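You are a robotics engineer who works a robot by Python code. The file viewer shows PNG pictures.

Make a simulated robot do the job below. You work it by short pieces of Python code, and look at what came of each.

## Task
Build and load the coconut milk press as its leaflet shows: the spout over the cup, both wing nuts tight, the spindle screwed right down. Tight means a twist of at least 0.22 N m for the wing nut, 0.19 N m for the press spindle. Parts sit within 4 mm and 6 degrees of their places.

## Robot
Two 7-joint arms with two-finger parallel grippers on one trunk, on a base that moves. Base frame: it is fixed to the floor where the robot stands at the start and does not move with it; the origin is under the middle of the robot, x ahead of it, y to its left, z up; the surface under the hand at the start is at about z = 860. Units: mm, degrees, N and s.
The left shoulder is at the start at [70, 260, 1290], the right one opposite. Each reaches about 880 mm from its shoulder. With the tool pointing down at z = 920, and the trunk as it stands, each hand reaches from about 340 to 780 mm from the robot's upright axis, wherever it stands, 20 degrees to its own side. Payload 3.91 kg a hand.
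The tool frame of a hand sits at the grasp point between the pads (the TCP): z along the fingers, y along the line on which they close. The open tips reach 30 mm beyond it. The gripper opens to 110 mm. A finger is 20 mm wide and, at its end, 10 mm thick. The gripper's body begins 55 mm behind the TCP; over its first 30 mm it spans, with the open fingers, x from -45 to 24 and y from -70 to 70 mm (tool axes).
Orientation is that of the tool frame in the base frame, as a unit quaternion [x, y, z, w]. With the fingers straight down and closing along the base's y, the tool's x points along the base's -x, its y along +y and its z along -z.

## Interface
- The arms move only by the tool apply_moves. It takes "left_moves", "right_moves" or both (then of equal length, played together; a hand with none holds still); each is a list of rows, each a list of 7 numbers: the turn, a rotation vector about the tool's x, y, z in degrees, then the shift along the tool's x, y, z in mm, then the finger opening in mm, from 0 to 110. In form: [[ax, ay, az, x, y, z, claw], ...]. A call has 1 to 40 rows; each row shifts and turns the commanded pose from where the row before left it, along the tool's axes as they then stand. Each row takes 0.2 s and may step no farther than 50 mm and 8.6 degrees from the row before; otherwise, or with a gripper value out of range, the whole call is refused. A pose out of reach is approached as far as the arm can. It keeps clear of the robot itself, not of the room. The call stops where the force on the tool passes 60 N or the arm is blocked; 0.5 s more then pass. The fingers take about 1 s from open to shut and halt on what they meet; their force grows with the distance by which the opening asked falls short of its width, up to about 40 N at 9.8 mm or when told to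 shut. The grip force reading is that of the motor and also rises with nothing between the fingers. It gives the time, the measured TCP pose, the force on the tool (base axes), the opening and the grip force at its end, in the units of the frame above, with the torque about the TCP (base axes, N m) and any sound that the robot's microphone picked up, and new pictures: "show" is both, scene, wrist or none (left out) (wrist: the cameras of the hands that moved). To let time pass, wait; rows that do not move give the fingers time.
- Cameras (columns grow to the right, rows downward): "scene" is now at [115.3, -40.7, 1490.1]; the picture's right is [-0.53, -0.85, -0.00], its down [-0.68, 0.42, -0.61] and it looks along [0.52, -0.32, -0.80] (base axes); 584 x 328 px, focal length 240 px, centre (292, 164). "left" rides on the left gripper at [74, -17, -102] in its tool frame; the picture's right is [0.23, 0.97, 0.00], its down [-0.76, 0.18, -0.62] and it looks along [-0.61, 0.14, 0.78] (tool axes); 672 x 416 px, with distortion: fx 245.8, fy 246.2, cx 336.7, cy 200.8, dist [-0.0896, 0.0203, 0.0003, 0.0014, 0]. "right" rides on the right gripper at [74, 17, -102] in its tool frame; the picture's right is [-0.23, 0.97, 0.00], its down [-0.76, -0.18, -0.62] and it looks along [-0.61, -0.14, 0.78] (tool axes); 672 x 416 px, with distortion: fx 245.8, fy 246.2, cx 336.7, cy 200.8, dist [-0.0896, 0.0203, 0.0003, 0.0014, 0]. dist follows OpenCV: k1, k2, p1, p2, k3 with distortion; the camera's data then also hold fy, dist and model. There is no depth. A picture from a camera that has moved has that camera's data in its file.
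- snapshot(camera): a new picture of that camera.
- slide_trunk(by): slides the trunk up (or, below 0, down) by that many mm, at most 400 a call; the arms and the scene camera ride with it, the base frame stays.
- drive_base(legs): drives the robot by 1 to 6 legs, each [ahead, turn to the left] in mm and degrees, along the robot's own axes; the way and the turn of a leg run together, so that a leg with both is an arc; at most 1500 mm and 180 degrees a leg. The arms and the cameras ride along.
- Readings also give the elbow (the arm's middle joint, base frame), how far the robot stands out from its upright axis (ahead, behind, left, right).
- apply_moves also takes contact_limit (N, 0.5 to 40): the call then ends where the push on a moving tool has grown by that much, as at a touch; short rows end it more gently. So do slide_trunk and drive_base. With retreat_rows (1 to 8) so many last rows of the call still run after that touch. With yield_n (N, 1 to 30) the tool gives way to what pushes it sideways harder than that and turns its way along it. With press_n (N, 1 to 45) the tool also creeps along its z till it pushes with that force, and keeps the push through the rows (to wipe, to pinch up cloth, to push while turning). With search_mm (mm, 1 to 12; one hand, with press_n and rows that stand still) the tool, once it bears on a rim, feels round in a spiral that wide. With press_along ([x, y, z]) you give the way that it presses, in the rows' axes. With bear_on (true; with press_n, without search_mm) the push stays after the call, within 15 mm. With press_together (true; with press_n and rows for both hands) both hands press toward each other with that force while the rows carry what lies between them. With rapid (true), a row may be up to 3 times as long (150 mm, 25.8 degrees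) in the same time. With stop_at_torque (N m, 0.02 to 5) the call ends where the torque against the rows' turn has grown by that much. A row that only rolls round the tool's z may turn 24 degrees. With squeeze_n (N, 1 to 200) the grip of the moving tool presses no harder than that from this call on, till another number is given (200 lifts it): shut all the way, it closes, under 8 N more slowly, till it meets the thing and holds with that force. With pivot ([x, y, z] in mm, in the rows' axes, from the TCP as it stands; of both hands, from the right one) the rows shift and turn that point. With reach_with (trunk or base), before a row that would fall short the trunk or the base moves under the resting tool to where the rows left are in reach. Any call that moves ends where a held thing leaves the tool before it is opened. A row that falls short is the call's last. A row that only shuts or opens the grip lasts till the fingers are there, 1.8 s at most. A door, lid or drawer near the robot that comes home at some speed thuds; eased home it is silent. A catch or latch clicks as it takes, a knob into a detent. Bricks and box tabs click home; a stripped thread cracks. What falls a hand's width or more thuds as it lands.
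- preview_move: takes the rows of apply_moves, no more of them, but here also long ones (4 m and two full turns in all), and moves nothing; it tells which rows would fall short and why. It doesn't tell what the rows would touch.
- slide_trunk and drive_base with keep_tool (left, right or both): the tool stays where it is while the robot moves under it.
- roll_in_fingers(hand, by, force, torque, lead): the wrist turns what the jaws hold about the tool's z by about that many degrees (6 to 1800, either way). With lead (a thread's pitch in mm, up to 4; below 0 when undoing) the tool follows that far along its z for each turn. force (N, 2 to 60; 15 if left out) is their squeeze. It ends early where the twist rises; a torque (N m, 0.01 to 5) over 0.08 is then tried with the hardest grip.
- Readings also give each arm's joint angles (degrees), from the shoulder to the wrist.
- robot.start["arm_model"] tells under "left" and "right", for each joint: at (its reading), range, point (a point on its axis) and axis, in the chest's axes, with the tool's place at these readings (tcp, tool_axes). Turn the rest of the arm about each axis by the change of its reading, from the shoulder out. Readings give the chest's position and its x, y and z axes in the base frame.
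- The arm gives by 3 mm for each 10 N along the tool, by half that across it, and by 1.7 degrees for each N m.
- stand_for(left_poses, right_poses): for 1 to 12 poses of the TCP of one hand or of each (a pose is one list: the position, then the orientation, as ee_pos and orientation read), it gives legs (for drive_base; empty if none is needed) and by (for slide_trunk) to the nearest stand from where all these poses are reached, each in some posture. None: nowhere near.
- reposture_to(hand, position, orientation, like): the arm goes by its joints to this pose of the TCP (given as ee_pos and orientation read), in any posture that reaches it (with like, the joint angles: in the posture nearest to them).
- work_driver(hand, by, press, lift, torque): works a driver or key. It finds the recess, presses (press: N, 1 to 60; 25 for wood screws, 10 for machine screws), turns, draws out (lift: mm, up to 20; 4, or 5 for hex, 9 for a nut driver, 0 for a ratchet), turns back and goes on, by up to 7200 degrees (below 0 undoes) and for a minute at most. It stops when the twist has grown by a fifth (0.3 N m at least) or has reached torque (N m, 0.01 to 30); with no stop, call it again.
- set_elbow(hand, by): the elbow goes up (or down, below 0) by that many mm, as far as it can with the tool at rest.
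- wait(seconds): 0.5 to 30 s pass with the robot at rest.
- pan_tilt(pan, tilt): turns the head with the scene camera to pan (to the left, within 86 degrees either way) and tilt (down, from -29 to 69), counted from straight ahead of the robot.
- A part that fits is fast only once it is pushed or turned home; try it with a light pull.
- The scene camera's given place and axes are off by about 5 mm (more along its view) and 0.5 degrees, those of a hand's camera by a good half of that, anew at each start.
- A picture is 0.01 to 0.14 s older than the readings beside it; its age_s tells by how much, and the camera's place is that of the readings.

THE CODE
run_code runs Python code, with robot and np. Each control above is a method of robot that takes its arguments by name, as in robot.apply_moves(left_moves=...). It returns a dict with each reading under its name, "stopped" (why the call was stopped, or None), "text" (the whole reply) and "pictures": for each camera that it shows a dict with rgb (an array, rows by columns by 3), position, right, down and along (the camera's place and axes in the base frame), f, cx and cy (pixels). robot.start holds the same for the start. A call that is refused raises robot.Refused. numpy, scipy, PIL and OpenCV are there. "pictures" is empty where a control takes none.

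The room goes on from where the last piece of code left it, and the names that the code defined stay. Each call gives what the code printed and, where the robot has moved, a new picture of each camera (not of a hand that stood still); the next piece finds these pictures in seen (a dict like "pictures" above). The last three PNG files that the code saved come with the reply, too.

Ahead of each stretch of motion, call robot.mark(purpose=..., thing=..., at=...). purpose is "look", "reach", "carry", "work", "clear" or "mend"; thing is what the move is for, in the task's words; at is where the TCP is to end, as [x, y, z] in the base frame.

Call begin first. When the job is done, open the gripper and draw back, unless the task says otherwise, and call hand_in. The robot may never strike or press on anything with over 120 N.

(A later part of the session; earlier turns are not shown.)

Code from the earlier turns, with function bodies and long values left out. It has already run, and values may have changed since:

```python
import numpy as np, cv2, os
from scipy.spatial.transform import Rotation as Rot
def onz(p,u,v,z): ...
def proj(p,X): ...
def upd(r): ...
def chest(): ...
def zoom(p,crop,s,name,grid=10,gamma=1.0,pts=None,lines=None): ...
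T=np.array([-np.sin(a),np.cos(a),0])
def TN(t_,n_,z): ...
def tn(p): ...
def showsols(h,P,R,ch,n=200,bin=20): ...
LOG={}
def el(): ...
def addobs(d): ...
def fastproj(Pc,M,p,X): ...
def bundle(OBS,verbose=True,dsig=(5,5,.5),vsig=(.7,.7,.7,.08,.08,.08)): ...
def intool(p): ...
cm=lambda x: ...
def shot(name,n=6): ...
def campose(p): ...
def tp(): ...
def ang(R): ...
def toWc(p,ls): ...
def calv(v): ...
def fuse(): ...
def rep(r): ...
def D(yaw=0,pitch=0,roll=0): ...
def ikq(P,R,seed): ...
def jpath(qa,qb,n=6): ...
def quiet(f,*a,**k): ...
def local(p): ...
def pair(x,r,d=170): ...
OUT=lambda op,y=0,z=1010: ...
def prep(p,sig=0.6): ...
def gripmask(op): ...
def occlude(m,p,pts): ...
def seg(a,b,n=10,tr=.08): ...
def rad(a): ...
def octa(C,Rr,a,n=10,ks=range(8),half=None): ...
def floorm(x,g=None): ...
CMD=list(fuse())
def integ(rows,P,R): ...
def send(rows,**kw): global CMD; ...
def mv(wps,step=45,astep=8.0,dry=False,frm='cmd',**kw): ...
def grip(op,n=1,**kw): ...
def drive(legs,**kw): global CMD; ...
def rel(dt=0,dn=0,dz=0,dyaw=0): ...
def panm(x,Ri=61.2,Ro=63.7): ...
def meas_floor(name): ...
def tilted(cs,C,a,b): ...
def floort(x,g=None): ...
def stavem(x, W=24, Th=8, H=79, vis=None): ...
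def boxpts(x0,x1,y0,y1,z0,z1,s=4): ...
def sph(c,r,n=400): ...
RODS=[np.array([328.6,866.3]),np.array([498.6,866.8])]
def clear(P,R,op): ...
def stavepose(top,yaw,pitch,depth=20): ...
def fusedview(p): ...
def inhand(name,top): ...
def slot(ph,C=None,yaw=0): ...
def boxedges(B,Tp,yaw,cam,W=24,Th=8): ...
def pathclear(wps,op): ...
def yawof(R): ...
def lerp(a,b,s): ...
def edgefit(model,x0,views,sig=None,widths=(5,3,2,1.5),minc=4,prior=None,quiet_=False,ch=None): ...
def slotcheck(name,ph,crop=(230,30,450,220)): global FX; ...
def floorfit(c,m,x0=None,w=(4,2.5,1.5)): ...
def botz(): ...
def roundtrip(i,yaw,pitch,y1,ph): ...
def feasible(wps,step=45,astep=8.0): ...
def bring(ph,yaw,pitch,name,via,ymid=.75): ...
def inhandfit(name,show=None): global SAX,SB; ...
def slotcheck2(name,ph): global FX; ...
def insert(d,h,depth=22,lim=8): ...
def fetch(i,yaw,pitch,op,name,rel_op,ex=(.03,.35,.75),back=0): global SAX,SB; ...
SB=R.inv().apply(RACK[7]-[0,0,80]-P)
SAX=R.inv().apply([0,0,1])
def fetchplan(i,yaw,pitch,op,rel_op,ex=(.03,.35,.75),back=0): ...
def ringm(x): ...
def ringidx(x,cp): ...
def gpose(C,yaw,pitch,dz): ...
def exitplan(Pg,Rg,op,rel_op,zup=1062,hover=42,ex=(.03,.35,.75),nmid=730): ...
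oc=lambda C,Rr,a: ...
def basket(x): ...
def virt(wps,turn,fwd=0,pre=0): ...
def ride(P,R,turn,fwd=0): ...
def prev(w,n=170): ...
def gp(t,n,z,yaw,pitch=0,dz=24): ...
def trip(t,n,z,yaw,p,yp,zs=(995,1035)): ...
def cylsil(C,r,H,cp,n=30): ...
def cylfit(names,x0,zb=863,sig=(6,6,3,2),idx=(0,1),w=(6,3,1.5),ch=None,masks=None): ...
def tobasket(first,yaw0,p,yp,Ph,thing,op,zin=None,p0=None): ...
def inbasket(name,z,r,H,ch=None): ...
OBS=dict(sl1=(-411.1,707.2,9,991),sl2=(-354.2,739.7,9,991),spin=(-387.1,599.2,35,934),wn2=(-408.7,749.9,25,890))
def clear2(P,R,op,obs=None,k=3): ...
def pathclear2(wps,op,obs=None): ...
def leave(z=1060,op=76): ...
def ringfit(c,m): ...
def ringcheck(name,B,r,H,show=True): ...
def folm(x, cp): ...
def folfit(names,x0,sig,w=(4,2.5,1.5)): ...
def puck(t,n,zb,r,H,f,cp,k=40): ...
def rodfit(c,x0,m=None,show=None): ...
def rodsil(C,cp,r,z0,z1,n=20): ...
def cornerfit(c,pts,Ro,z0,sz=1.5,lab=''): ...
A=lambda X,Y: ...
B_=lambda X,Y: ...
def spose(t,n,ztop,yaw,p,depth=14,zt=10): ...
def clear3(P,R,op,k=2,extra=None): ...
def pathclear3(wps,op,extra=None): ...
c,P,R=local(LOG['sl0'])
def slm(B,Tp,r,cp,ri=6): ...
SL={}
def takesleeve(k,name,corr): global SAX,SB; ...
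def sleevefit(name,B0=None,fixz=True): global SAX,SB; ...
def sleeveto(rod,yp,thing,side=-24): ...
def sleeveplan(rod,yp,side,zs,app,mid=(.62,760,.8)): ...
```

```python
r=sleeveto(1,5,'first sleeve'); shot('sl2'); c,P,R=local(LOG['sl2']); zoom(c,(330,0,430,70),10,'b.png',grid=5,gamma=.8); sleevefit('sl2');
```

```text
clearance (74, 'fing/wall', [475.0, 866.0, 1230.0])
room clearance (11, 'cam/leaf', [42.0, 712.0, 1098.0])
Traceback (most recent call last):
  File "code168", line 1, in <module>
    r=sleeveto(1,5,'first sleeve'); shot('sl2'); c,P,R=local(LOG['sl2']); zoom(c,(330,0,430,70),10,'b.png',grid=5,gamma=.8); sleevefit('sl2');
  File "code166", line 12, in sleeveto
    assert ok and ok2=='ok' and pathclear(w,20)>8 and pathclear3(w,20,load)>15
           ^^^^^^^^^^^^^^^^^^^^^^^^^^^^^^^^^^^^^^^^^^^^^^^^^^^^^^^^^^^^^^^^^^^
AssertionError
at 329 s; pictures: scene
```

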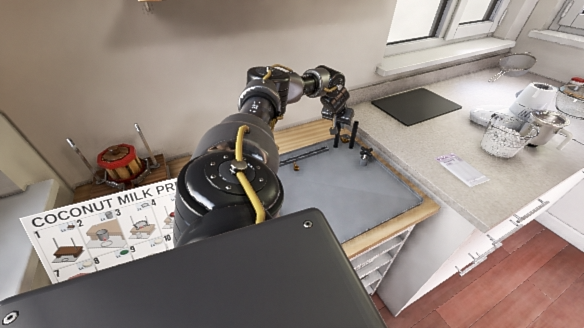

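```python
def sleeveto(rod,yp,thing,side=-24):
    P,R=CMD; y0=yawof(R); Rs=D(yp,35); Y=lambda s:D(lerp(y0,yp,s),35); ey=Rs.apply([0,1,0])
    Ph=TN(*RODS[rod],1107)-Rs.apply(SB)+ey*side
    robot.mark(purpose='carry',thing=thing,at=(TN(*RODS[rod],929)-Rs.apply(SB)).tolist())
    load=np.array([SB+SAX*s for s in np.linspace(0,130,14)])
    for z1,z2,z3 in((1060,1115,1195),(1050,1095,1160)):
        w=[(P+TN(3,-2,32),R,0,16),(TN(-150,730,z1),Y(.05),0),(TN(100,752,z2),Y(.4),0),(TN(lerp(100,Ph@T,.62),785,z3),Y(.8),0),(Ph+TN(-25,-36,3),Rs,0,35),(Ph,Rs,0,18)]
        ok,tx=feasible(w)
        ok2=prev(w+[(Ph-ey*side,Rs,0),(Ph-ey*side-[0,0,90],Rs,0),(Ph-ey*side-[0,0,178],Rs,0)])
        if ok and ok2=='ok': break
        print(tx,ok2)
    assert ok and ok2=='ok' and pathclear(w,20)>8 and pathclear3(w,20,load)>25
    return mv(w)
r=sleeveto(1,5,'first sleeve'); shot('sl2'); c,P,R=local(LOG['sl2']); zoom(c,(330,0,430,70),10,'b.png',grid=5,gamma=.8); sleevefit('sl2');
```

```text
clearance (74, 'fing/wall', [475.0, 866.0, 1230.0])
room clearance (42, 'cam/leaf', [42.0, 747.0, 1102.0])
t 336.0 tcp [ 474.1  866.3 1227.8] yawN 5.07 ztn [0.0489, 0.571, -0.8195] F [ 0.4  0.2 -1.2] M [0.02, 0.01, 0.03] open 18.6 grip 26.9 J [34, 146, -140, 78, 17, 23, 164] elbow [ 339.  519. 1530.] STOP:  []
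   meas-cmd [-0.7 -0.  -2.5] [0.02, -0.08, 0.01]
edgefit [-2.76, -0.25, 0.33, -0.09, 0.04] sd [0.29, 0.14, 0.96, 0.28, 0.31] n 68 med 0.09 in 1.00
bottom [ 473.8  871.6 1104.6] in hand [ 66.3  -0.6 104. ] lean [ 0.7 -2.4]
at 336 s; pictures: scene, left, b.png, a.png
```

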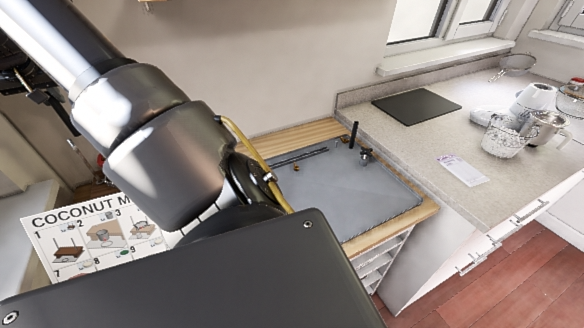

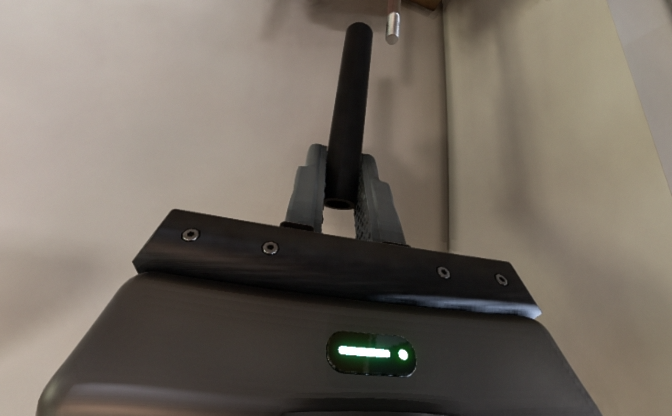

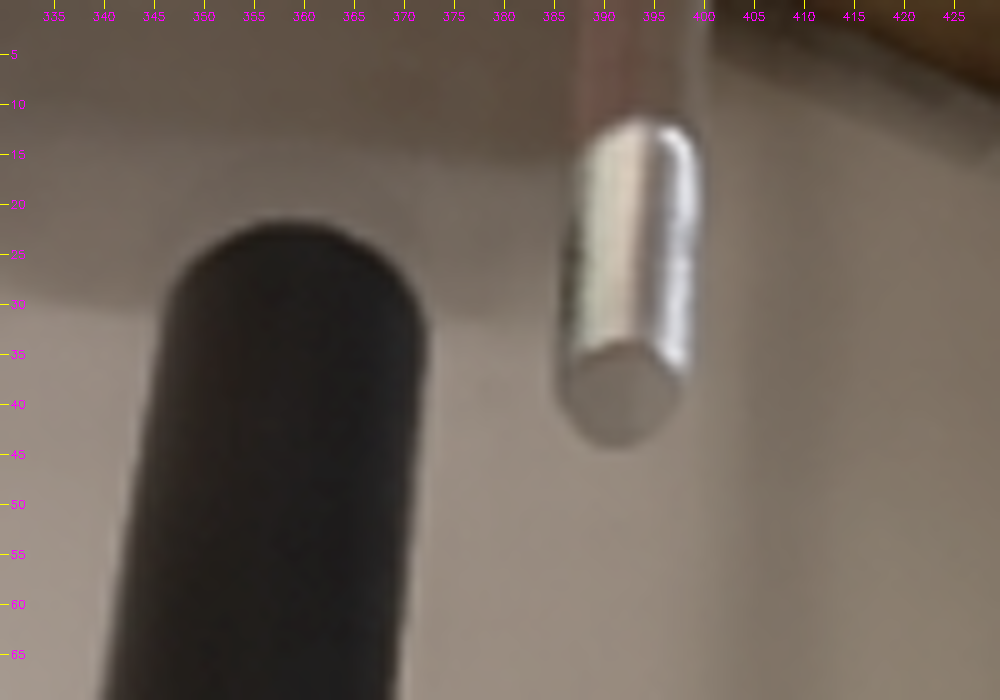

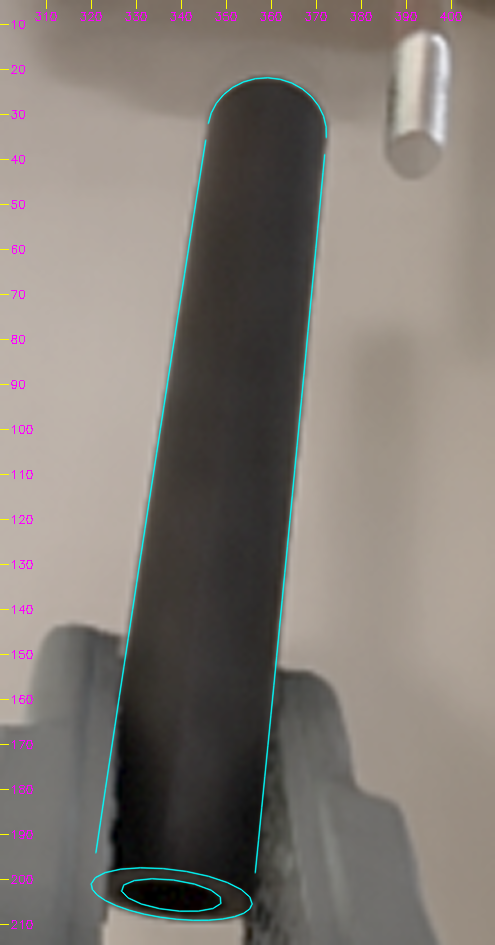

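```python
def align(uv,ztop=1100.4,name=None):
    c,P,R=local(LOG[name]); Q=onz(c,*uv,ztop); B=P+R.apply(SB); ax=R.apply(SAX); print('rod',tn(Q),'rod-bottom',tn(Q-B))
    rv=np.cross(ax,[0,0,1.]); Z=Rot.from_rotvec(rv); 
    # commanded pose that puts the bottom over the rod at its present height
    Bc=CMD[0]+CMD[1].apply(SB); Rn=Z*CMD[1]; return Bc+(Q-B)*[1,1,0]-Rn.apply(SB),Rn,(B-Q)[2]
P1,R1,h=align((391.3,38.8),name='sl2'); print(tn(P1),h,ang(R1))
r=mv([(P1+[0,0,.5],R1,0,13)]); shot('sl3'); B,Tp=sleevefit('sl3'); c,P,R=local(LOG['sl3']); zoom(c,(330,0,400,60),12,'b.png',grid=5,gamma=.8,lines=rodsil(TN(*RODS[1],0),c['position'],5,1060,1099));
```

```text
rod [ 498.3  868.9 1100.4] rod-bottom [24.5 -2.7 -4.2]
[ 498.7  865.9 1230.4] 4.181028969448107 yawN 4.73 ztn [0.0544, 0.5559, -0.8295]
t 336.9 tcp [ 499.3  864.1 1227.4] yawN 4.94 ztn [0.0538, 0.558, -0.8281] F [-0.9 -0.7 -0.1] M [0.01, -0.01, -0.01] open 18.6 grip 26.2 J [37, 146, -142, 74, 16, 26, 162] elbow [ 355.  517. 1521.] STOP:  []
   meas-cmd [ 0.6 -1.8 -3.5] [-0.16, -0.12, 0.12]
edgefit [-0.12, 0.02, 0.09, 0.0, -0.0] sd [0.28, 0.14, 0.97, 0.29, 0.32] n 67 med 0.08 in 1.00
bottom [ 499.6  867.6 1104.1] in hand [ 66.2  -0.6 104.1] lean [ 0.1 -0.6]
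at 337 s; pictures: scene, left, a.png, b.png
```

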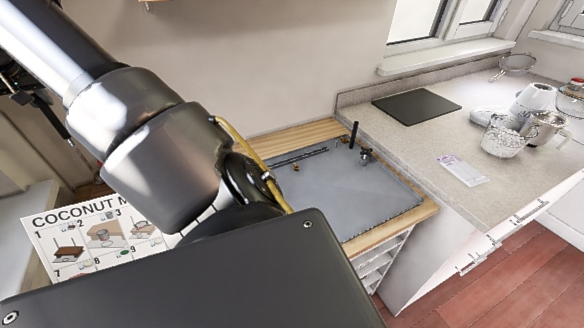

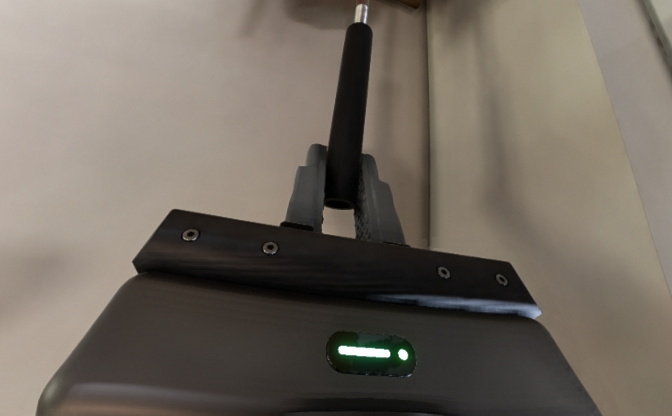

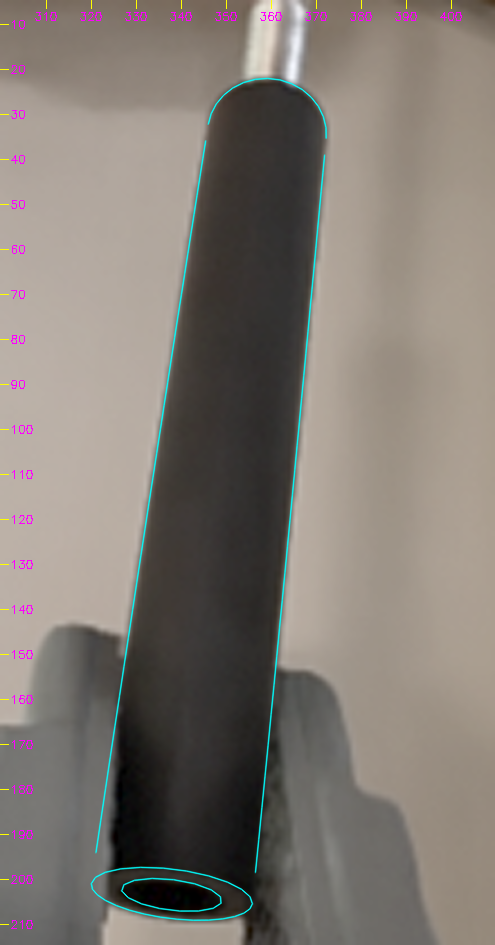

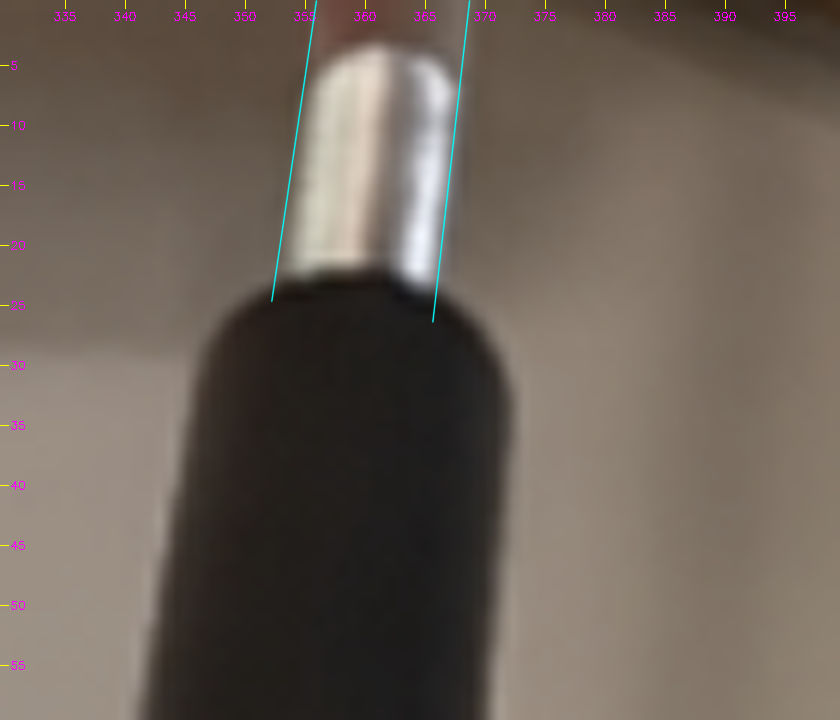

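```python
c2,P2,R2=local(LOG['sl2']); Q2=onz(c2,391.3,38.8,1100.4)
def nearpt(c,uv,z):
    q=onz(c,*uv,z); v=(q-c['position'])*[1,1,0]; return q+v/np.linalg.norm(v)*5
zs=np.arange(1060,1085,.1); ZT=zs[np.argmin([np.linalg.norm((nearpt(c2,(393.8,11.3),z)-Q2)[:2]) for z in zs])]
Q3=nearpt(c,(361.7,3.2),ZT); print('thread end z',ZT,'rod now',tn(Q3),'rod-bottom',tn(Q3-B)[:2])
```

```text
thread end z 1076.2999999999852 rod now [ 498.7  867.3 1076.3] rod-bottom [-0.9 -0.3]
at 337 s; pictures: none, as the robot has not moved
```

```python
P1=CMD[0]+TN(-1.0,-.2,0); R1=CMD[1]
r=mv([(P1-[0,0,1],R1,0,2),(P1-[0,0,16],R1,0,3)],contact_limit=5); z=botz()
if not r['stopped']:
    r=mv([(P1-[0,0,182],R1,0,9)],contact_limit=10); z=botz()
```

```text
t 338.5 tcp [ 496.9  864.  1211.2] yawN 4.78 ztn [0.054, 0.559, -0.8274] F [ 0.8 -0.2 -0.6] M [0.0, 0.01, -0.03] open 18.6 grip 26.4 J [38, 146, -141, 75, 14, 24, 160] elbow [ 360.  519. 1513.] STOP:  []
   meas-cmd [-0.8 -1.6 -3.7] [-0.21, -0.04, 0.02]
bottom z 1087.9
t 345.9 tcp [ 497.5  864.6 1052.1] yawN 4.81 ztn [0.0526, 0.5602, -0.8267] F [ 2.5  1.5 -0.4] M [0.03, -0.01, 0.05] open 18.6 grip 25.7 J [59, 143, -143, 75, 2, 10, 147] elbow [ 411.  541. 1420.] STOP: stopped in row 19 (left hand): the force on the tool changed by as much as was asked; the commanded pose now l []
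   meas-cmd [-0.2 -1.  -0. ] [-0.3, -0.11, -0.02]
bottom z 928.8
at 346 s; pictures: scene, left
```

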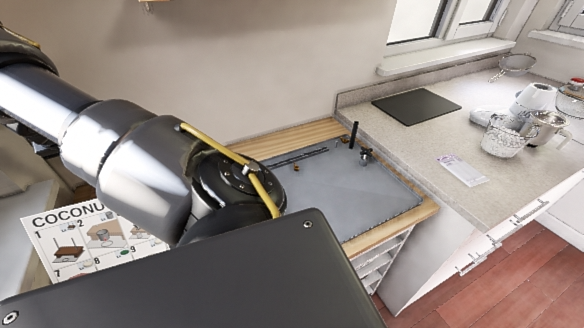

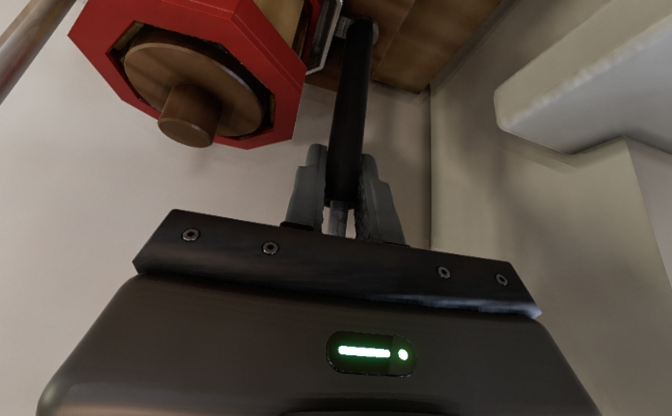

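```python
shot('sl4'); robot.mark(purpose='clear',thing='first sleeve',at=(CMD[0]+TN(-5,-55,25)).tolist()); grip(38); shot('sl5')
P,R=CMD; Pg,Rg=spose(*SL['b'][:3],-55,35); Y=lambda s:D(lerp(5,-55,s),35); del OBS['sl2']
w=[(P+TN(-4,-45,22),R,38,18),(TN(420,775,1100),Y(.1),40),(TN(280,765,1105),Y(.3),42),(TN(80,752,1090),Y(.7),42),(TN(-150,705,1050),Y(1),42),(Pg-Rg.apply([0,0,48])-TN(-2.5,2,0),Rg,42)]
robot.mark(purpose='reach',thing='second sleeve',at=Pg.tolist())
print(feasible(w),prev(w+[(Pg,Rg,42)])); assert pathclear(w,38)>8 and pathclear2(w,42)>8 and pathclear3(w,42)>20
r=mv(w); shot('sl6'); c,P,R=local(LOG['sl6'])
mod=lambda x:slm(TN(x[0],x[1],862.5),TN(*x[:3]),x[3],c['position'],x[4])
SL['b']=edgefit(mod,SL['b'],[(c,gripmask(42),None)],sig=[4,4,2,.5,.5],widths=(5,3,1.5)); zoom(c,(290,10,420,180),5,'a.png',grid=10,gamma=.6,lines=mod(SL['b']))
c5=local(LOG['sl5'])[0]; zoom(c5,(60,0,400,160),3.4,'b.png',grid=20,gamma=.6);
```

```text
t 347.0 tcp [ 496.   864.4 1052.4] yawN 4.90 ztn [0.0532, 0.5601, -0.8267] F [-0.2 -0.2  0.1] M [-0.0, 0.02, -0.03] open 37.6 grip 0.0 J [59, 143, -143, 76, 2, 10, 147] elbow [ 411.  542. 1419.] STOP:  []
   meas-cmd [-1.7 -1.3  0.2] [-0.3, -0.13, 0.07]
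(True, 'every row is in reach') 13 rows: left hand would fall short: row 13 (row 13: joint 1 at its end (1 is at the shoulder); short by 27.0 mm and 0.0 degrees; another posture of the arm reaches the last pose;
clearance (13, 'fing/rodL', [496.0, 851.0, 1059.0])
tray clearance (22, 'fing/sl1', [-380.0, 685.0, 1026.0])
room clearance (40, 'cam/leaf', [42.0, 744.0, 1083.0])
t 353.0 tcp [-379.3  686.4 1029.1] yawN -54.39 ztn [-0.4696, 0.3347, -0.817] F [ 0.1  0.3 -0.3] M [0.01, 0.01, 0.0] open 42.5 grip 0.0 J [-60, 128, 4, 69, -20, 4, 159] elbow [ -71.  537. 1380.] STOP:  []
   meas-cmd [0.3 1.8 3.1] [-0.08, -0.21, 0.56]
edgefit [-408.61, 704.94, 992.71, 9.64, 6.11] sd [0.24, 0.21, 0.25, 0.09, 0.29] n 98 med 0.07 in 0.99
at 353 s; pictures: scene, left, a.png, b.png
```

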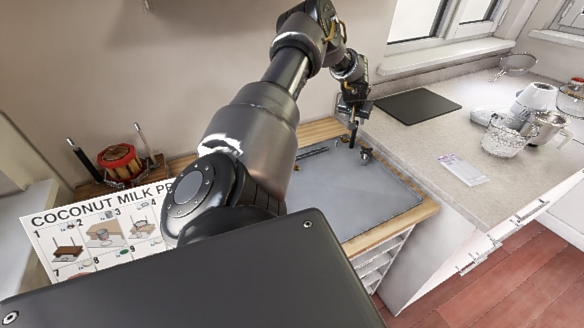

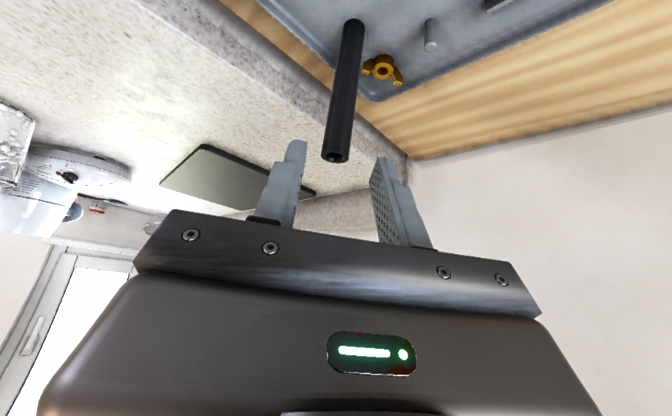

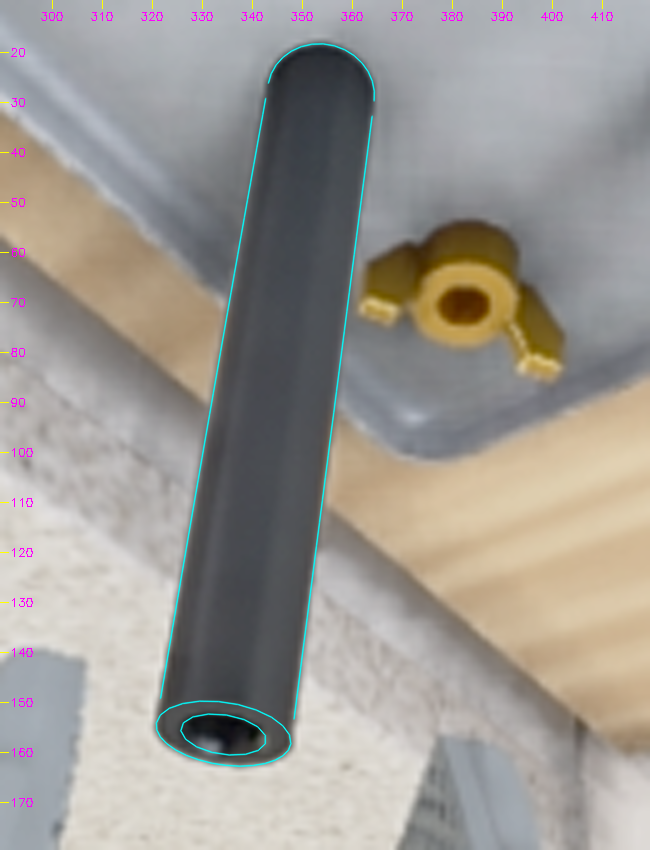

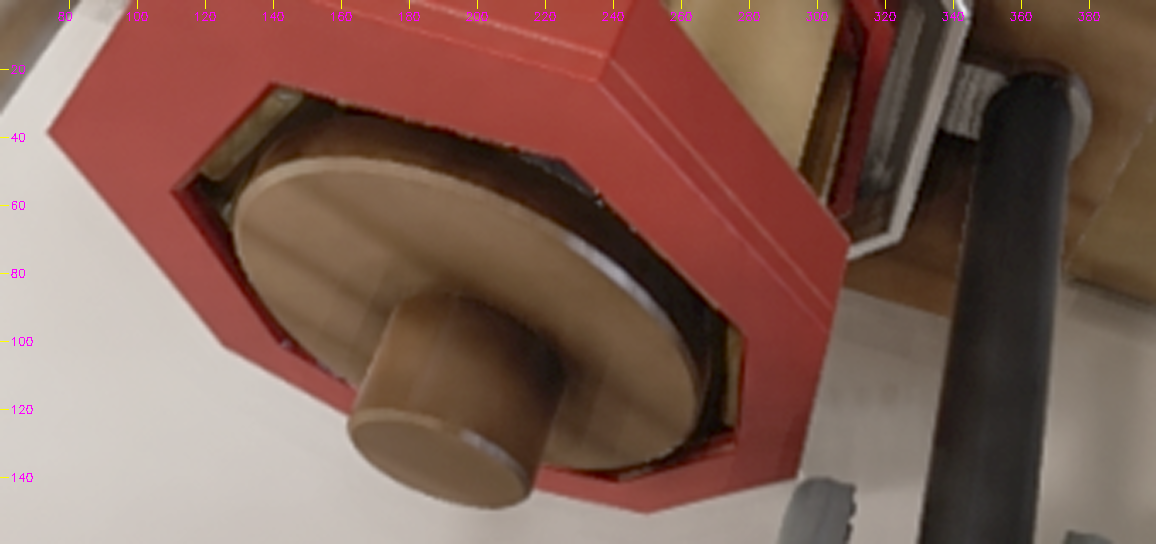

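```python
b=onz(c,430,25,862.5); print(tn(b)); 
for z in(885,890,895,900): print(z,proj(c,TN(-353.5,741,z)[None]))
Pg,Rg=spose(*SL['b'][:3],-55,35); print(feasible([(Pg,Rg,34,16)]))
for yaw,p in((-55,35),(-55,30),(-55,40),(-48,35),(-62,35),(-70,35)):
    Pg,Rg=spose(*SL['b'][:3],yaw,p); Ps,Rs=spose(*RODS[0],1059,-15,p); Y=lambda s:D(lerp(yaw,-15,s),p)
    w=[(Pg,Rg,34),(Pg+[0,0,45],Rg,0),(TN(-150,730,1060),Y(.05),0),(TN(100,752,1115),Y(.4),0),(TN(230,790,1195),Y(.8),0),(Ps+TN(-24,0,178),Rs,0),(Ps+TN(0,0,178),Rs,0),(Ps,Rs,0)]
    print(yaw,p,feasible([(Pg,Rg,34,16)])[1][:80],'|',prev(w,130))
showsols('left',*spose(*SL['b'][:3],-55,35),chest())
```

```text
[-354.1  741.9  862.5]
885 [[430.6  42.4]]
890 [[430.6  46.8]]
895 [[430.7  51.2]]
900 [[430.8  55.8]]
(False, 'left hand would fall short: row 3, 4 (row 3: joint 1 at its end (1 is at the shoulder); short by 14.0 mm and 0.0 degrees; another ')
-55 35 left hand would fall short: row 3, 4 (row 3: joint 1 at its end (1 is at the sho | 12 rows: left hand would fall short: row 1 (row 1: joint 1 at its end (1 is at the shoulder); short by 25.0 mm and 0.0 degrees; another pos
-55 30 left hand would fall short: row 2, 3, 4 (row 2: joint 1 at its end (1 is at the  | 12 rows: left hand would fall short: row 1, 2 (row 1: joint 1 at its end (1 is at the shoulder); short by 28.0 mm and 3.0 degrees; another 
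-55 40 left hand would fall short: row 3, 4 (row 3: joint 1 at its end (1 is at the sho | 12 rows: left hand would fall short: row 1 (row 1: joint 1 at its end (1 is at the shoulder); short by 22.0 mm and 2.0 degrees; another pos
-48 35 left hand would fall short: row 3, 4 (row 3: joint 1, 7 at its end (1 is at the  | 12 rows: left hand would fall short: row 1 (row 1: joint 1, 7 at its end (1 is at the shoulder); short by 26.0 mm and 4.0 degrees; another 
-62 35 left hand would fall short: row 3, 4 (row 3: joint 1 at its end (1 is at the sho | 12 rows: left hand would fall short: row 1 (row 1: joint 1 at its end (1 is at the shoulder); short by 23.0 mm and 3.0 degrees; another pos
-70 35 left hand would fall short: row 3, 4 (row 3: joint 1 at its end (1 is at the sho | 12 rows: left hand would fall short: row 1 (row 1: joint 1 at its end (1 is at the shoulder); short by 23.0 mm and 7.0 degrees; another pos
   sw -162 [ 52  57 -22  44 -53 -41  80] m 31 j5 [ -43  552 1177]
   sw -140 [ 45  51   1  46 -48 -54  63] m 36 j5 [ -42  536 1142]
   sw -120 [ 41  44  18  50 -37 -65  43] m 46 j5 [ -46  511 1109]
   sw -116 [ 41  43  20  51 -35 -66  39] m 48 j6 [ -48  506 1104]
   sw  -99 [ 41  36  29  55 -16 -71  16] m 43 j6 [ -60  475 1083]
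   sw  -62 [ 51  26  39  52  33 -67 -41] m 48 j6 [-112  419 1103]
   sw  -44 [ 58  24  48  48  45 -59 -61] m 39 j5 [-134  408 1133]
   sw  -38 [ 61  24  51  46  47 -55 -66] m 36 j5 [-139  406 1142]
   sw  -11 [ 70  23  69  44  53 -39 -87] m 31 j5 [-157  403 1186]
   sw   17 [  81   24   94   45   51  -20 -109] m 33 j5 [-166  409 1234]
   sw   26 [  84   25  102   46   48  -14 -117] m 35 j5 [-166  413 1250]
   sw   41 [  90   27  118   49   41   -4 -131] m 29 j3 [-164  423 1279]
   sw   68 [ 101   34  145   54   21    8 -158] m 1 j3 [-146  456 1322]
   sw  138 [  91   61 -120   50  -40   -3  128] m 27 j3 [ -64  557 1280]
   sw  145 [  86   62 -106   48  -44   -7  121] m 40 j5 [ -59  560 1266]
   sw  160 [ 74  62 -79  45 -50 -16 108] m 34 j5 [ -52  563 1239]
at 353 s; pictures: scene
```

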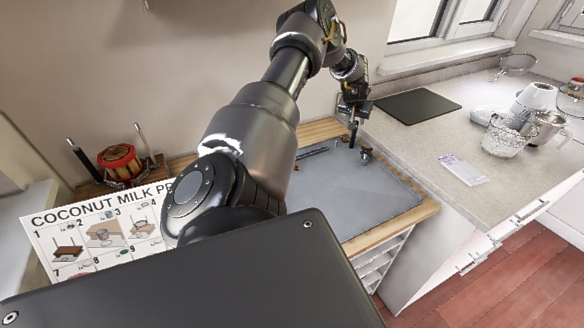

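```python
Pg,Rg=spose(*SL['b'][:3],-55,35)
for up in(0,40,80):
  for yp in(-5,-20,-35,-50):
    Ps,Rs=spose(*RODS[0],1059,yp,35); Y=lambda s:D(lerp(-55,yp,s),35); U=np.array([0,0,-up])
    w=[(Pg+[0,0,42],Rg,34),(TN(-150,730,max(1060,1030+up))+U,Y(.05),0),(TN(100,752,1125)+U,Y(.4),0),(TN(230,790,1195)+U,Y(.8),0),(Ps+TN(-24,0,178)+U,Rs,0),(Ps+TN(0,0,178)+U,Rs,0),(Ps+U,Rs,0)]
    print(up,yp,feasible(w[:-2])[1][:80],'|',prev(w,130))
```

```text
0 -5 every row is in reach | ok
0 -20 every row is in reach | ok
0 -35 every row is in reach | ok
0 -50 every row is in reach | ok
40 -5 every row is in reach | ok
40 -20 every row is in reach | ok
40 -35 every row is in reach | ok
40 -50 every row is in reach | ok
80 -5 every row is in reach | ok
80 -20 every row is in reach | ok
80 -35 every row is in reach | ok
80 -50 every row is in reach | ok
at 353 s; pictures: scene
```

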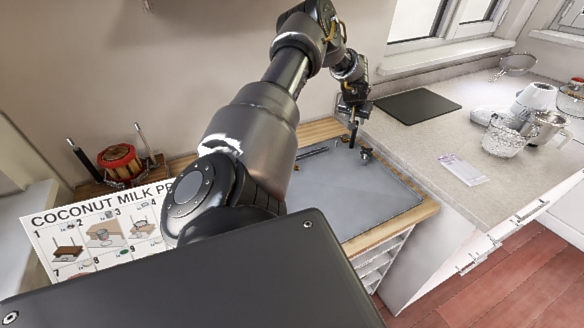

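```python
def trunk(by,**kw):
    global CMD
    z0=chest()[0][2]; r=upd(robot.slide_trunk(by=by,**kw)); rep(r); dz=chest()[0][2]-z0
    CMD=[CMD[0]+[0,0,0 if 'keep_tool' in kw else dz],CMD[1]] if not r['stopped'] else list(fuse()); print('   trunk moved %.1f'%dz,'meas-cmd',tn(fuse()[0]-CMD[0])); return r
robot.mark(purpose='reach',thing='second sleeve',at=Pg.tolist())
r=mv([(Pg+TN(-.3,-1.5,40),Rg,36,14)]); P,R=fuse(); print('off',R.inv().apply((Pg-P)*[1,1,0]))
assert np.linalg.norm((Pg-P)[:2])<3.5
r=trunk(-float(round(P[2]-Pg[2])))
grip(0,squeeze_n=30); shot('sl7'); sleevefit('sl7',TN(*SL['b'][:2],862.5));
```

```text
t 354.2 tcp [-405.8  703.  1029.5] yawN -54.49 ztn [-0.4697, 0.3347, -0.8169] F [0.1 0.6 0.1] M [0.02, 0.0, 0.02] open 35.8 grip 0.1 J [-67, 133, -1, 58, -11, 12, 166] elbow [ -98.  514. 1367.] STOP:  []
   meas-cmd [-1.6  2.8  2.6] [-0.11, -0.19, 0.49]
off [ 1.9  0.  -1.4]
t 355.3 tcp [-405.3  703.4  986.2] yawN -54.40 ztn [-0.4707, 0.3344, -0.8165] F [ 0.  -0.9  1. ] M [0.04, 0.0, 0.0] open 35.8 grip 0.0 J [-67, 133, -2, 58, -11, 12, 167] elbow [-100.  515. 1326.] STOP:  []
   trunk moved -39.5 meas-cmd [-1.   3.2 -1.2]
t 356.7 tcp [-405.7  703.9  986.3] yawN -54.44 ztn [-0.4692, 0.3349, -0.8171] F [ 0.8 -0.2  1. ] M [0.01, -0.01, -0.01] open 18.8 grip 27.8 J [-67, 133, -2, 58, -11, 12, 167] elbow [-100.  515. 1326.] STOP:  []
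   meas-cmd [-1.5  3.7 -1.1] [-0.1, -0.18, 0.55]
edgefit [-0.99, 0.65, -1.05, 0.94, 0.23] sd [0.3, 0.15, 1.04, 0.29, 0.35] n 60 med 0.14 in 1.00
bottom [-409.   706.   862.7] in hand [ 68.   -0.1 103.2] lean [0.1 0.3]
at 357 s; pictures: scene, right, left, a.png
```

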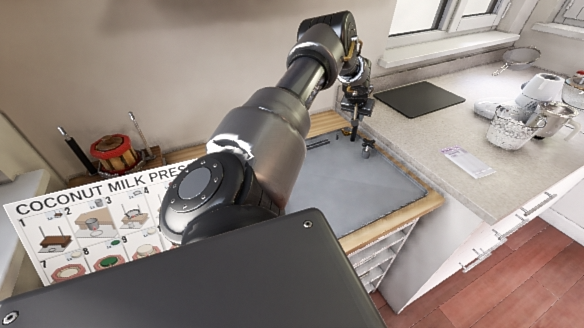

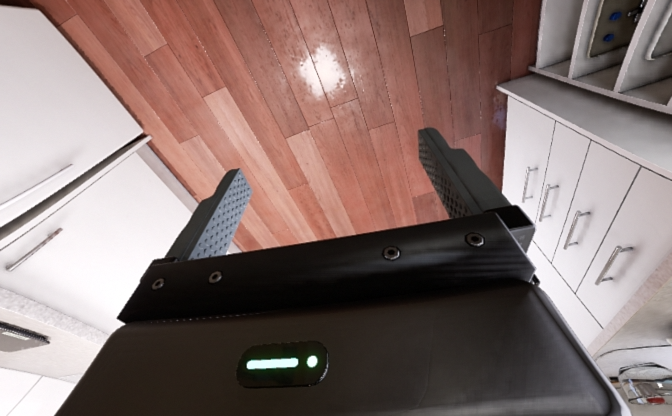

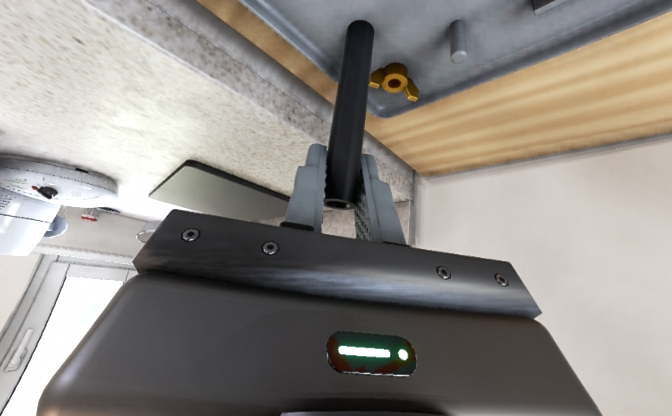

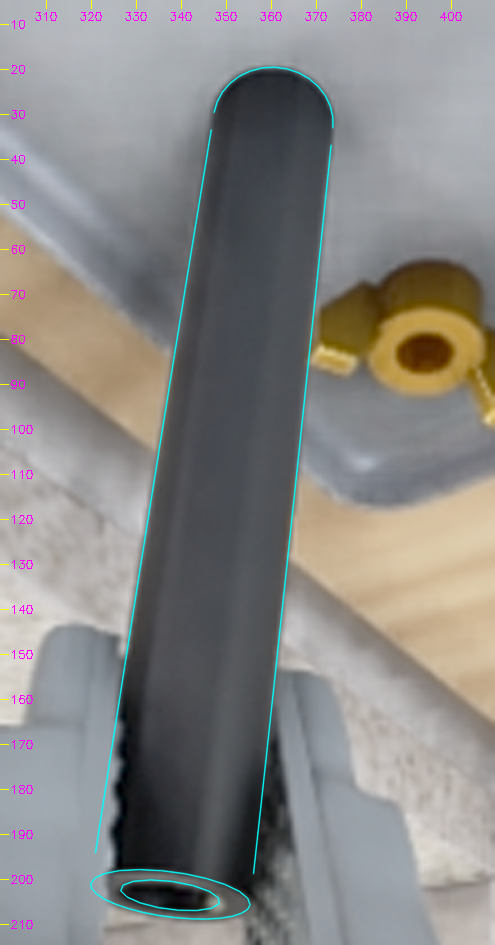

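```python
def sleeveto(rod,yp,thing,side=-24):
    P,R=CMD; y0=yawof(R); Rs=D(yp,35); Y=lambda s:D(lerp(y0,yp,s),35); ey=Rs.apply([0,1,0])
    Ph=TN(*RODS[rod],1109)-Rs.apply(SB)+ey*side
    load=np.array([SB+SAX*s for s in np.linspace(0,130,14)])
    w=[(TN(-150,730,1065),Y(.1),0),(TN(100,760,1130),Y(.5),0),(TN(235,810,1205),Y(.85),0),(Ph+TN(-22,-22,3),Rs,0,35),(Ph,Rs,0,18)]
    ok,tx=feasible(w); ok2=prev(w+[(Ph-ey*side,Rs,0),(Ph-ey*side-[0,0,90],Rs,0),(Ph-ey*side-[0,0,180],Rs,0)]); print(tx,ok2)
    assert ok and ok2=='ok' and pathclear(w,20)>8 and pathclear3(w,20,load)>25
    return mv(w)
robot.mark(purpose='carry',thing='second sleeve',at=(TN(*RODS[0],929)-D(-15,35).apply(SB)).tolist())
r=trunk(45); assert not r['stopped']
r=sleeveto(0,-15,'second sleeve'); shot('sl8'); c,P,R=local(LOG['sl8']); zoom(c,(330,0,430,70),10,'b.png',grid=5,gamma=.8); sleevefit('sl8');
```

```text
t 357.9 tcp [-405.8  703.9 1030.1] yawN -54.47 ztn [-0.469, 0.3347, -0.8173] F [0.  0.3 0.3] M [0.01, 0.02, -0.04] open 18.8 grip 27.6 J [-66, 133, -2, 59, -11, 12, 167] elbow [-100.  512. 1364.] STOP:  []
   trunk moved 37.2 meas-cmd [-1.6  3.8  5.5]
every row is in reach ok
clearance (80, 'fing/wall', [306.0, 857.0, 1233.0])
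room clearance (32, 'wrist/shelf', [205.0, 799.0, 1188.0])
t 362.4 tcp [ 308.4  857.1 1237. ] yawN -14.54 ztn [-0.1428, 0.5546, -0.8197] F [-0.9  0.  -1.5] M [-0.02, -0.04, 0.01] open 18.8 grip 27.8 J [17, 145, -127, 93, 27, 17, 159] elbow [ 256.  516. 1572.] STOP:  []
   meas-cmd [2.  0.4 4.5] [0.04, 0.06, 0.5]
edgefit [0.1, -0.02, -0.03, 0.0, 0.06] sd [0.28, 0.14, 0.98, 0.29, 0.31] n 68 med 0.14 in 1.00
bottom [ 307.6  860.3 1113.5] in hand [ 68.   -0.1 103.1] lean [-0.   0.8]
at 362 s; pictures: scene, right, left, b.png, a.png
```

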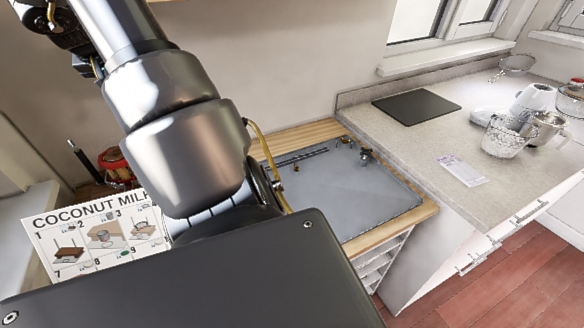

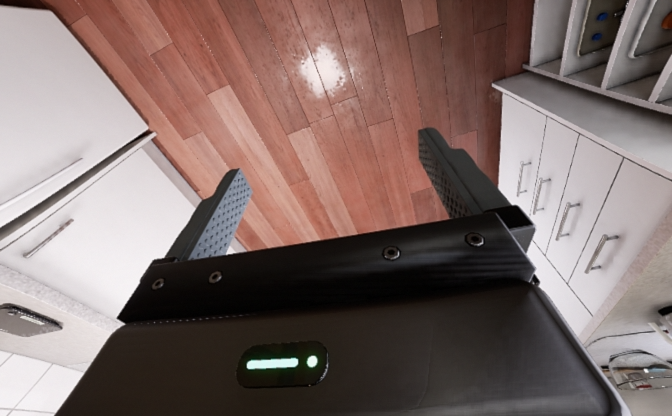

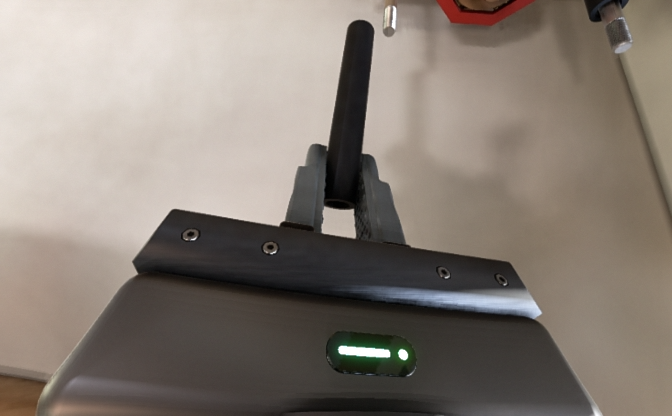

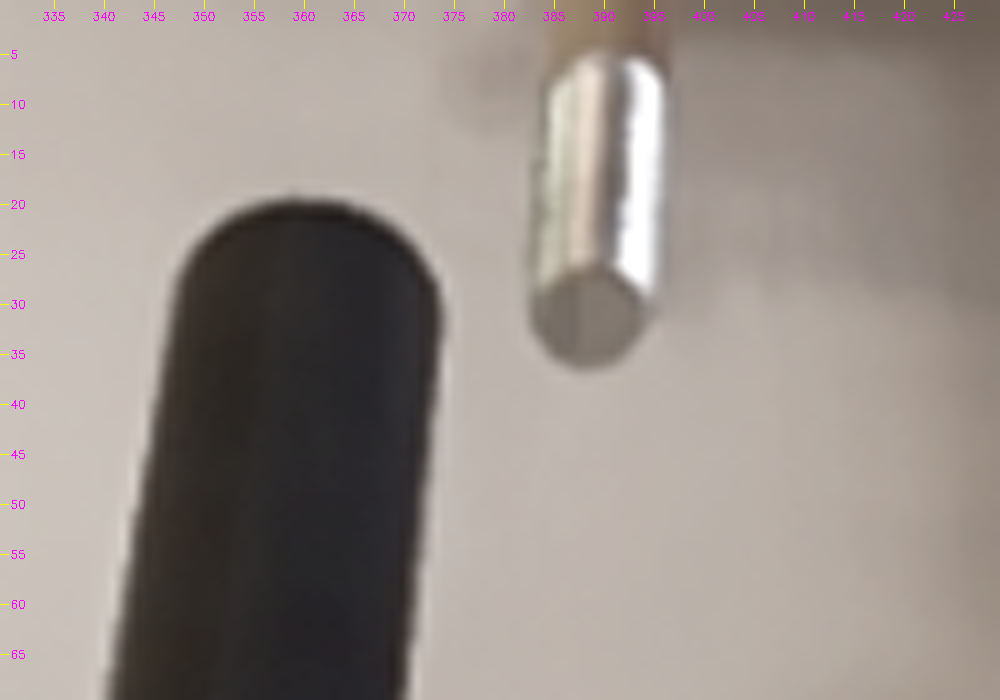

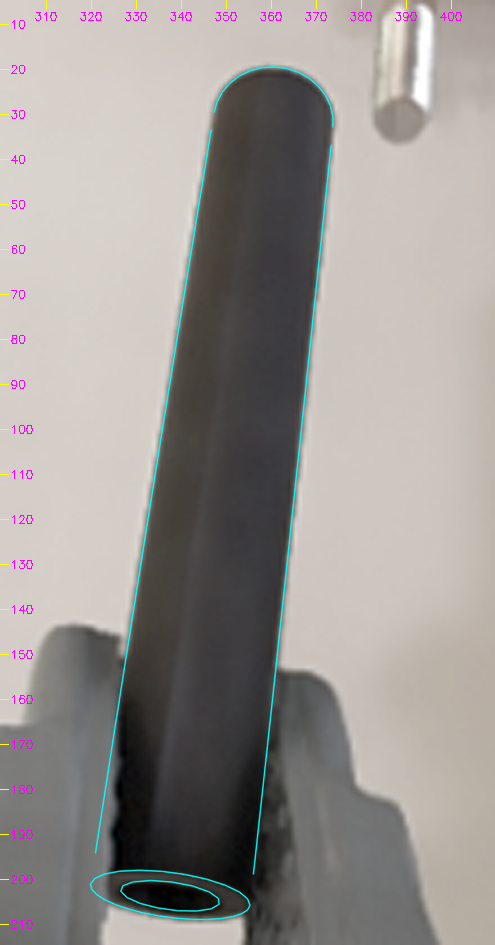

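```python
CMD[0]=CMD[0]+[0,0,5]
P1,R1,h=align((388.4,31.2),name='sl8'); print(tn(P1),h,ang(R1))
c2=local(LOG['sl8'])[0]; Q2=onz(c2,388.4,31.2,1100.4); ZT=zs[np.argmin([np.linalg.norm((nearpt(c2,(390.5,4.3),z)-Q2)[:2]) for z in zs])]; print(ZT)
r=mv([(P1-[0,0,h-4.5],R1,0,13)]); shot('sl9'); B,Tp=sleevefit('sl9'); c,P,R=local(LOG['sl9']); zoom(c,(330,0,400,60),12,'b.png',grid=5,gamma=.8);
```

```text
rod [ 328.2  868.5 1100.4] rod-bottom [ 20.6   8.2 -13.1]
[ 327.1  864.1 1237.5] 13.109540474342793 yawN -15.05 ztn [-0.1487, 0.5591, -0.8156]
1075.9999999999854
t 363.3 tcp [ 327.4  864.4 1228.8] yawN -14.47 ztn [-0.1463, 0.5612, -0.8147] F [ 0.6  0.5 -0.6] M [0.0, 0.01, -0.02] open 18.8 grip 28.1 J [20, 144, -130, 90, 27, 17, 158] elbow [ 271.  521. 1564.] STOP:  []
   meas-cmd [ 0.3  0.3 -0.1] [-0.06, -0.17, 0.49]
edgefit [-0.02, -0.0, 0.07, -0.01, 0.02] sd [0.29, 0.14, 0.98, 0.28, 0.31] n 68 med 0.13 in 1.00
bottom [ 326.   868.6 1105.4] in hand [ 68.   -0.1 103.1] lean [ 0.5 -0.3]
at 363 s; pictures: scene, left, a.png, b.png
```

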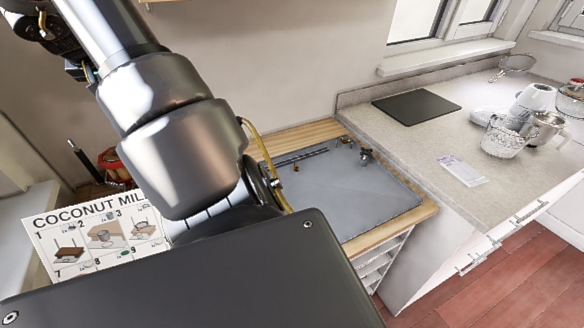

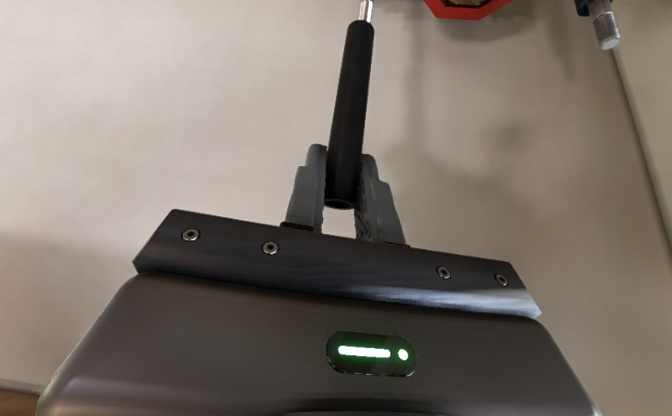

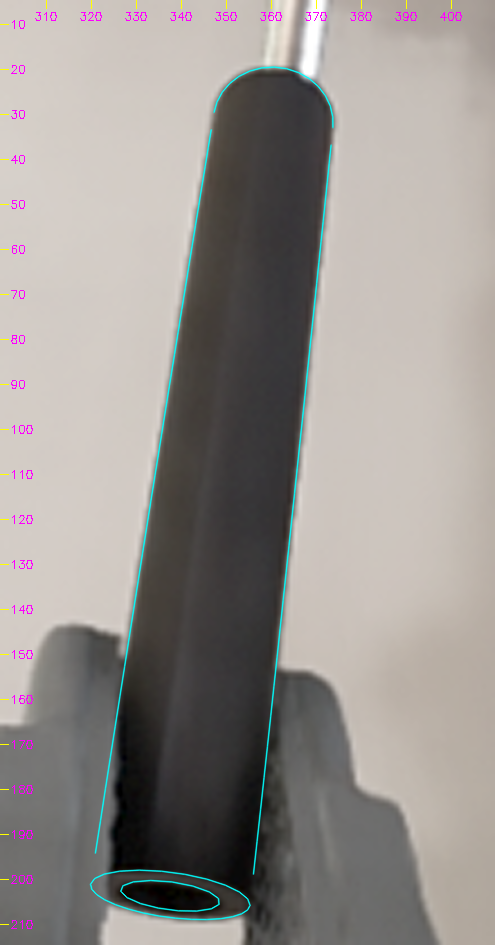

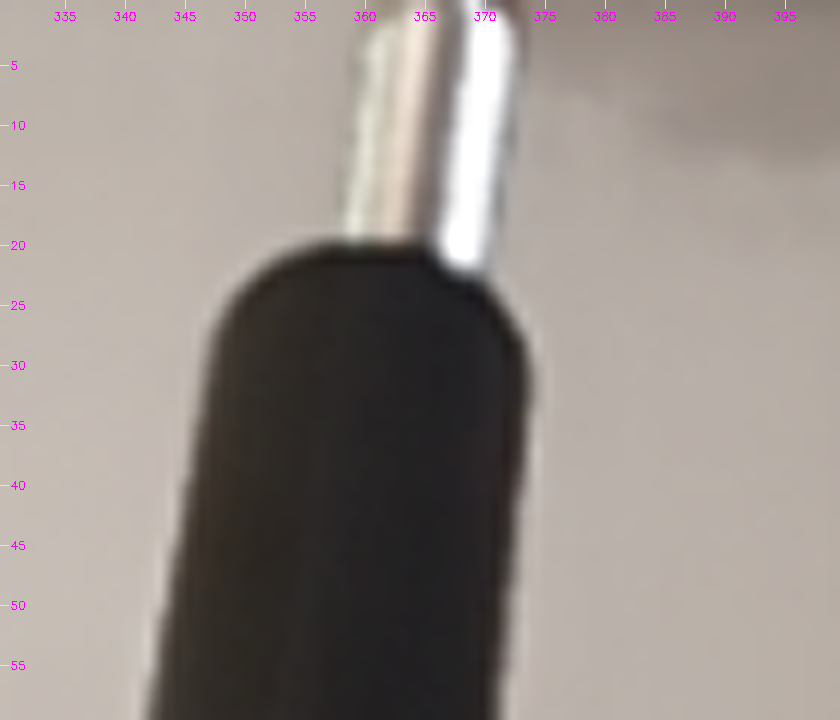

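```python
Q3=nearpt(c,(366.8,-0.7),ZT); dd=(Q3-B)*[1,1,0]; print('rod now',tn(Q3),'rod-bottom',tn(dd)[:2]); assert np.linalg.norm(dd)<4
P1=CMD[0]+dd; R1=CMD[1]
r=mv([(P1-[0,0,1],R1,0,1.5),(P1-[0,0,17],R1,0,3)],contact_limit=5); z=botz()
if not r['stopped']:
    r=mv([(P1-[0,0,183],R1,0,9)],contact_limit=10); z=botz()
```

```text
rod now [ 327.6  868.6 1076. ] rod-bottom [ 1.6 -0. ]
t 365.3 tcp [ 328.5  862.7 1212.5] yawN -14.49 ztn [-0.1459, 0.5606, -0.8151] F [ 0.7 -0.5 -0.2] M [-0.01, 0.02, -0.02] open 18.8 grip 27.8 J [21, 142, -131, 91, 27, 15, 157] elbow [ 274.  529. 1552.] STOP:  []
   meas-cmd [-0.2 -1.4  0.5] [-0.02, -0.13, 0.47]
bottom z 1089.0
t 372.8 tcp [ 328.8  863.7 1052. ] yawN -14.48 ztn [-0.1449, 0.5634, -0.8134] F [0.8 0.9 1.1] M [-0.05, -0.04, -0.02] open 18.8 grip 27.7 J [42, 132, -137, 91, 18, 0, 147] elbow [ 322.  580. 1457.] STOP: stopped in row 19 (left hand): the force on the tool changed by as much as was asked; the commanded pose now l []
   meas-cmd [ 0.2 -0.4  0. ] [-0.2, -0.11, 0.54]
bottom z 928.5
at 373 s; pictures: scene, left
```

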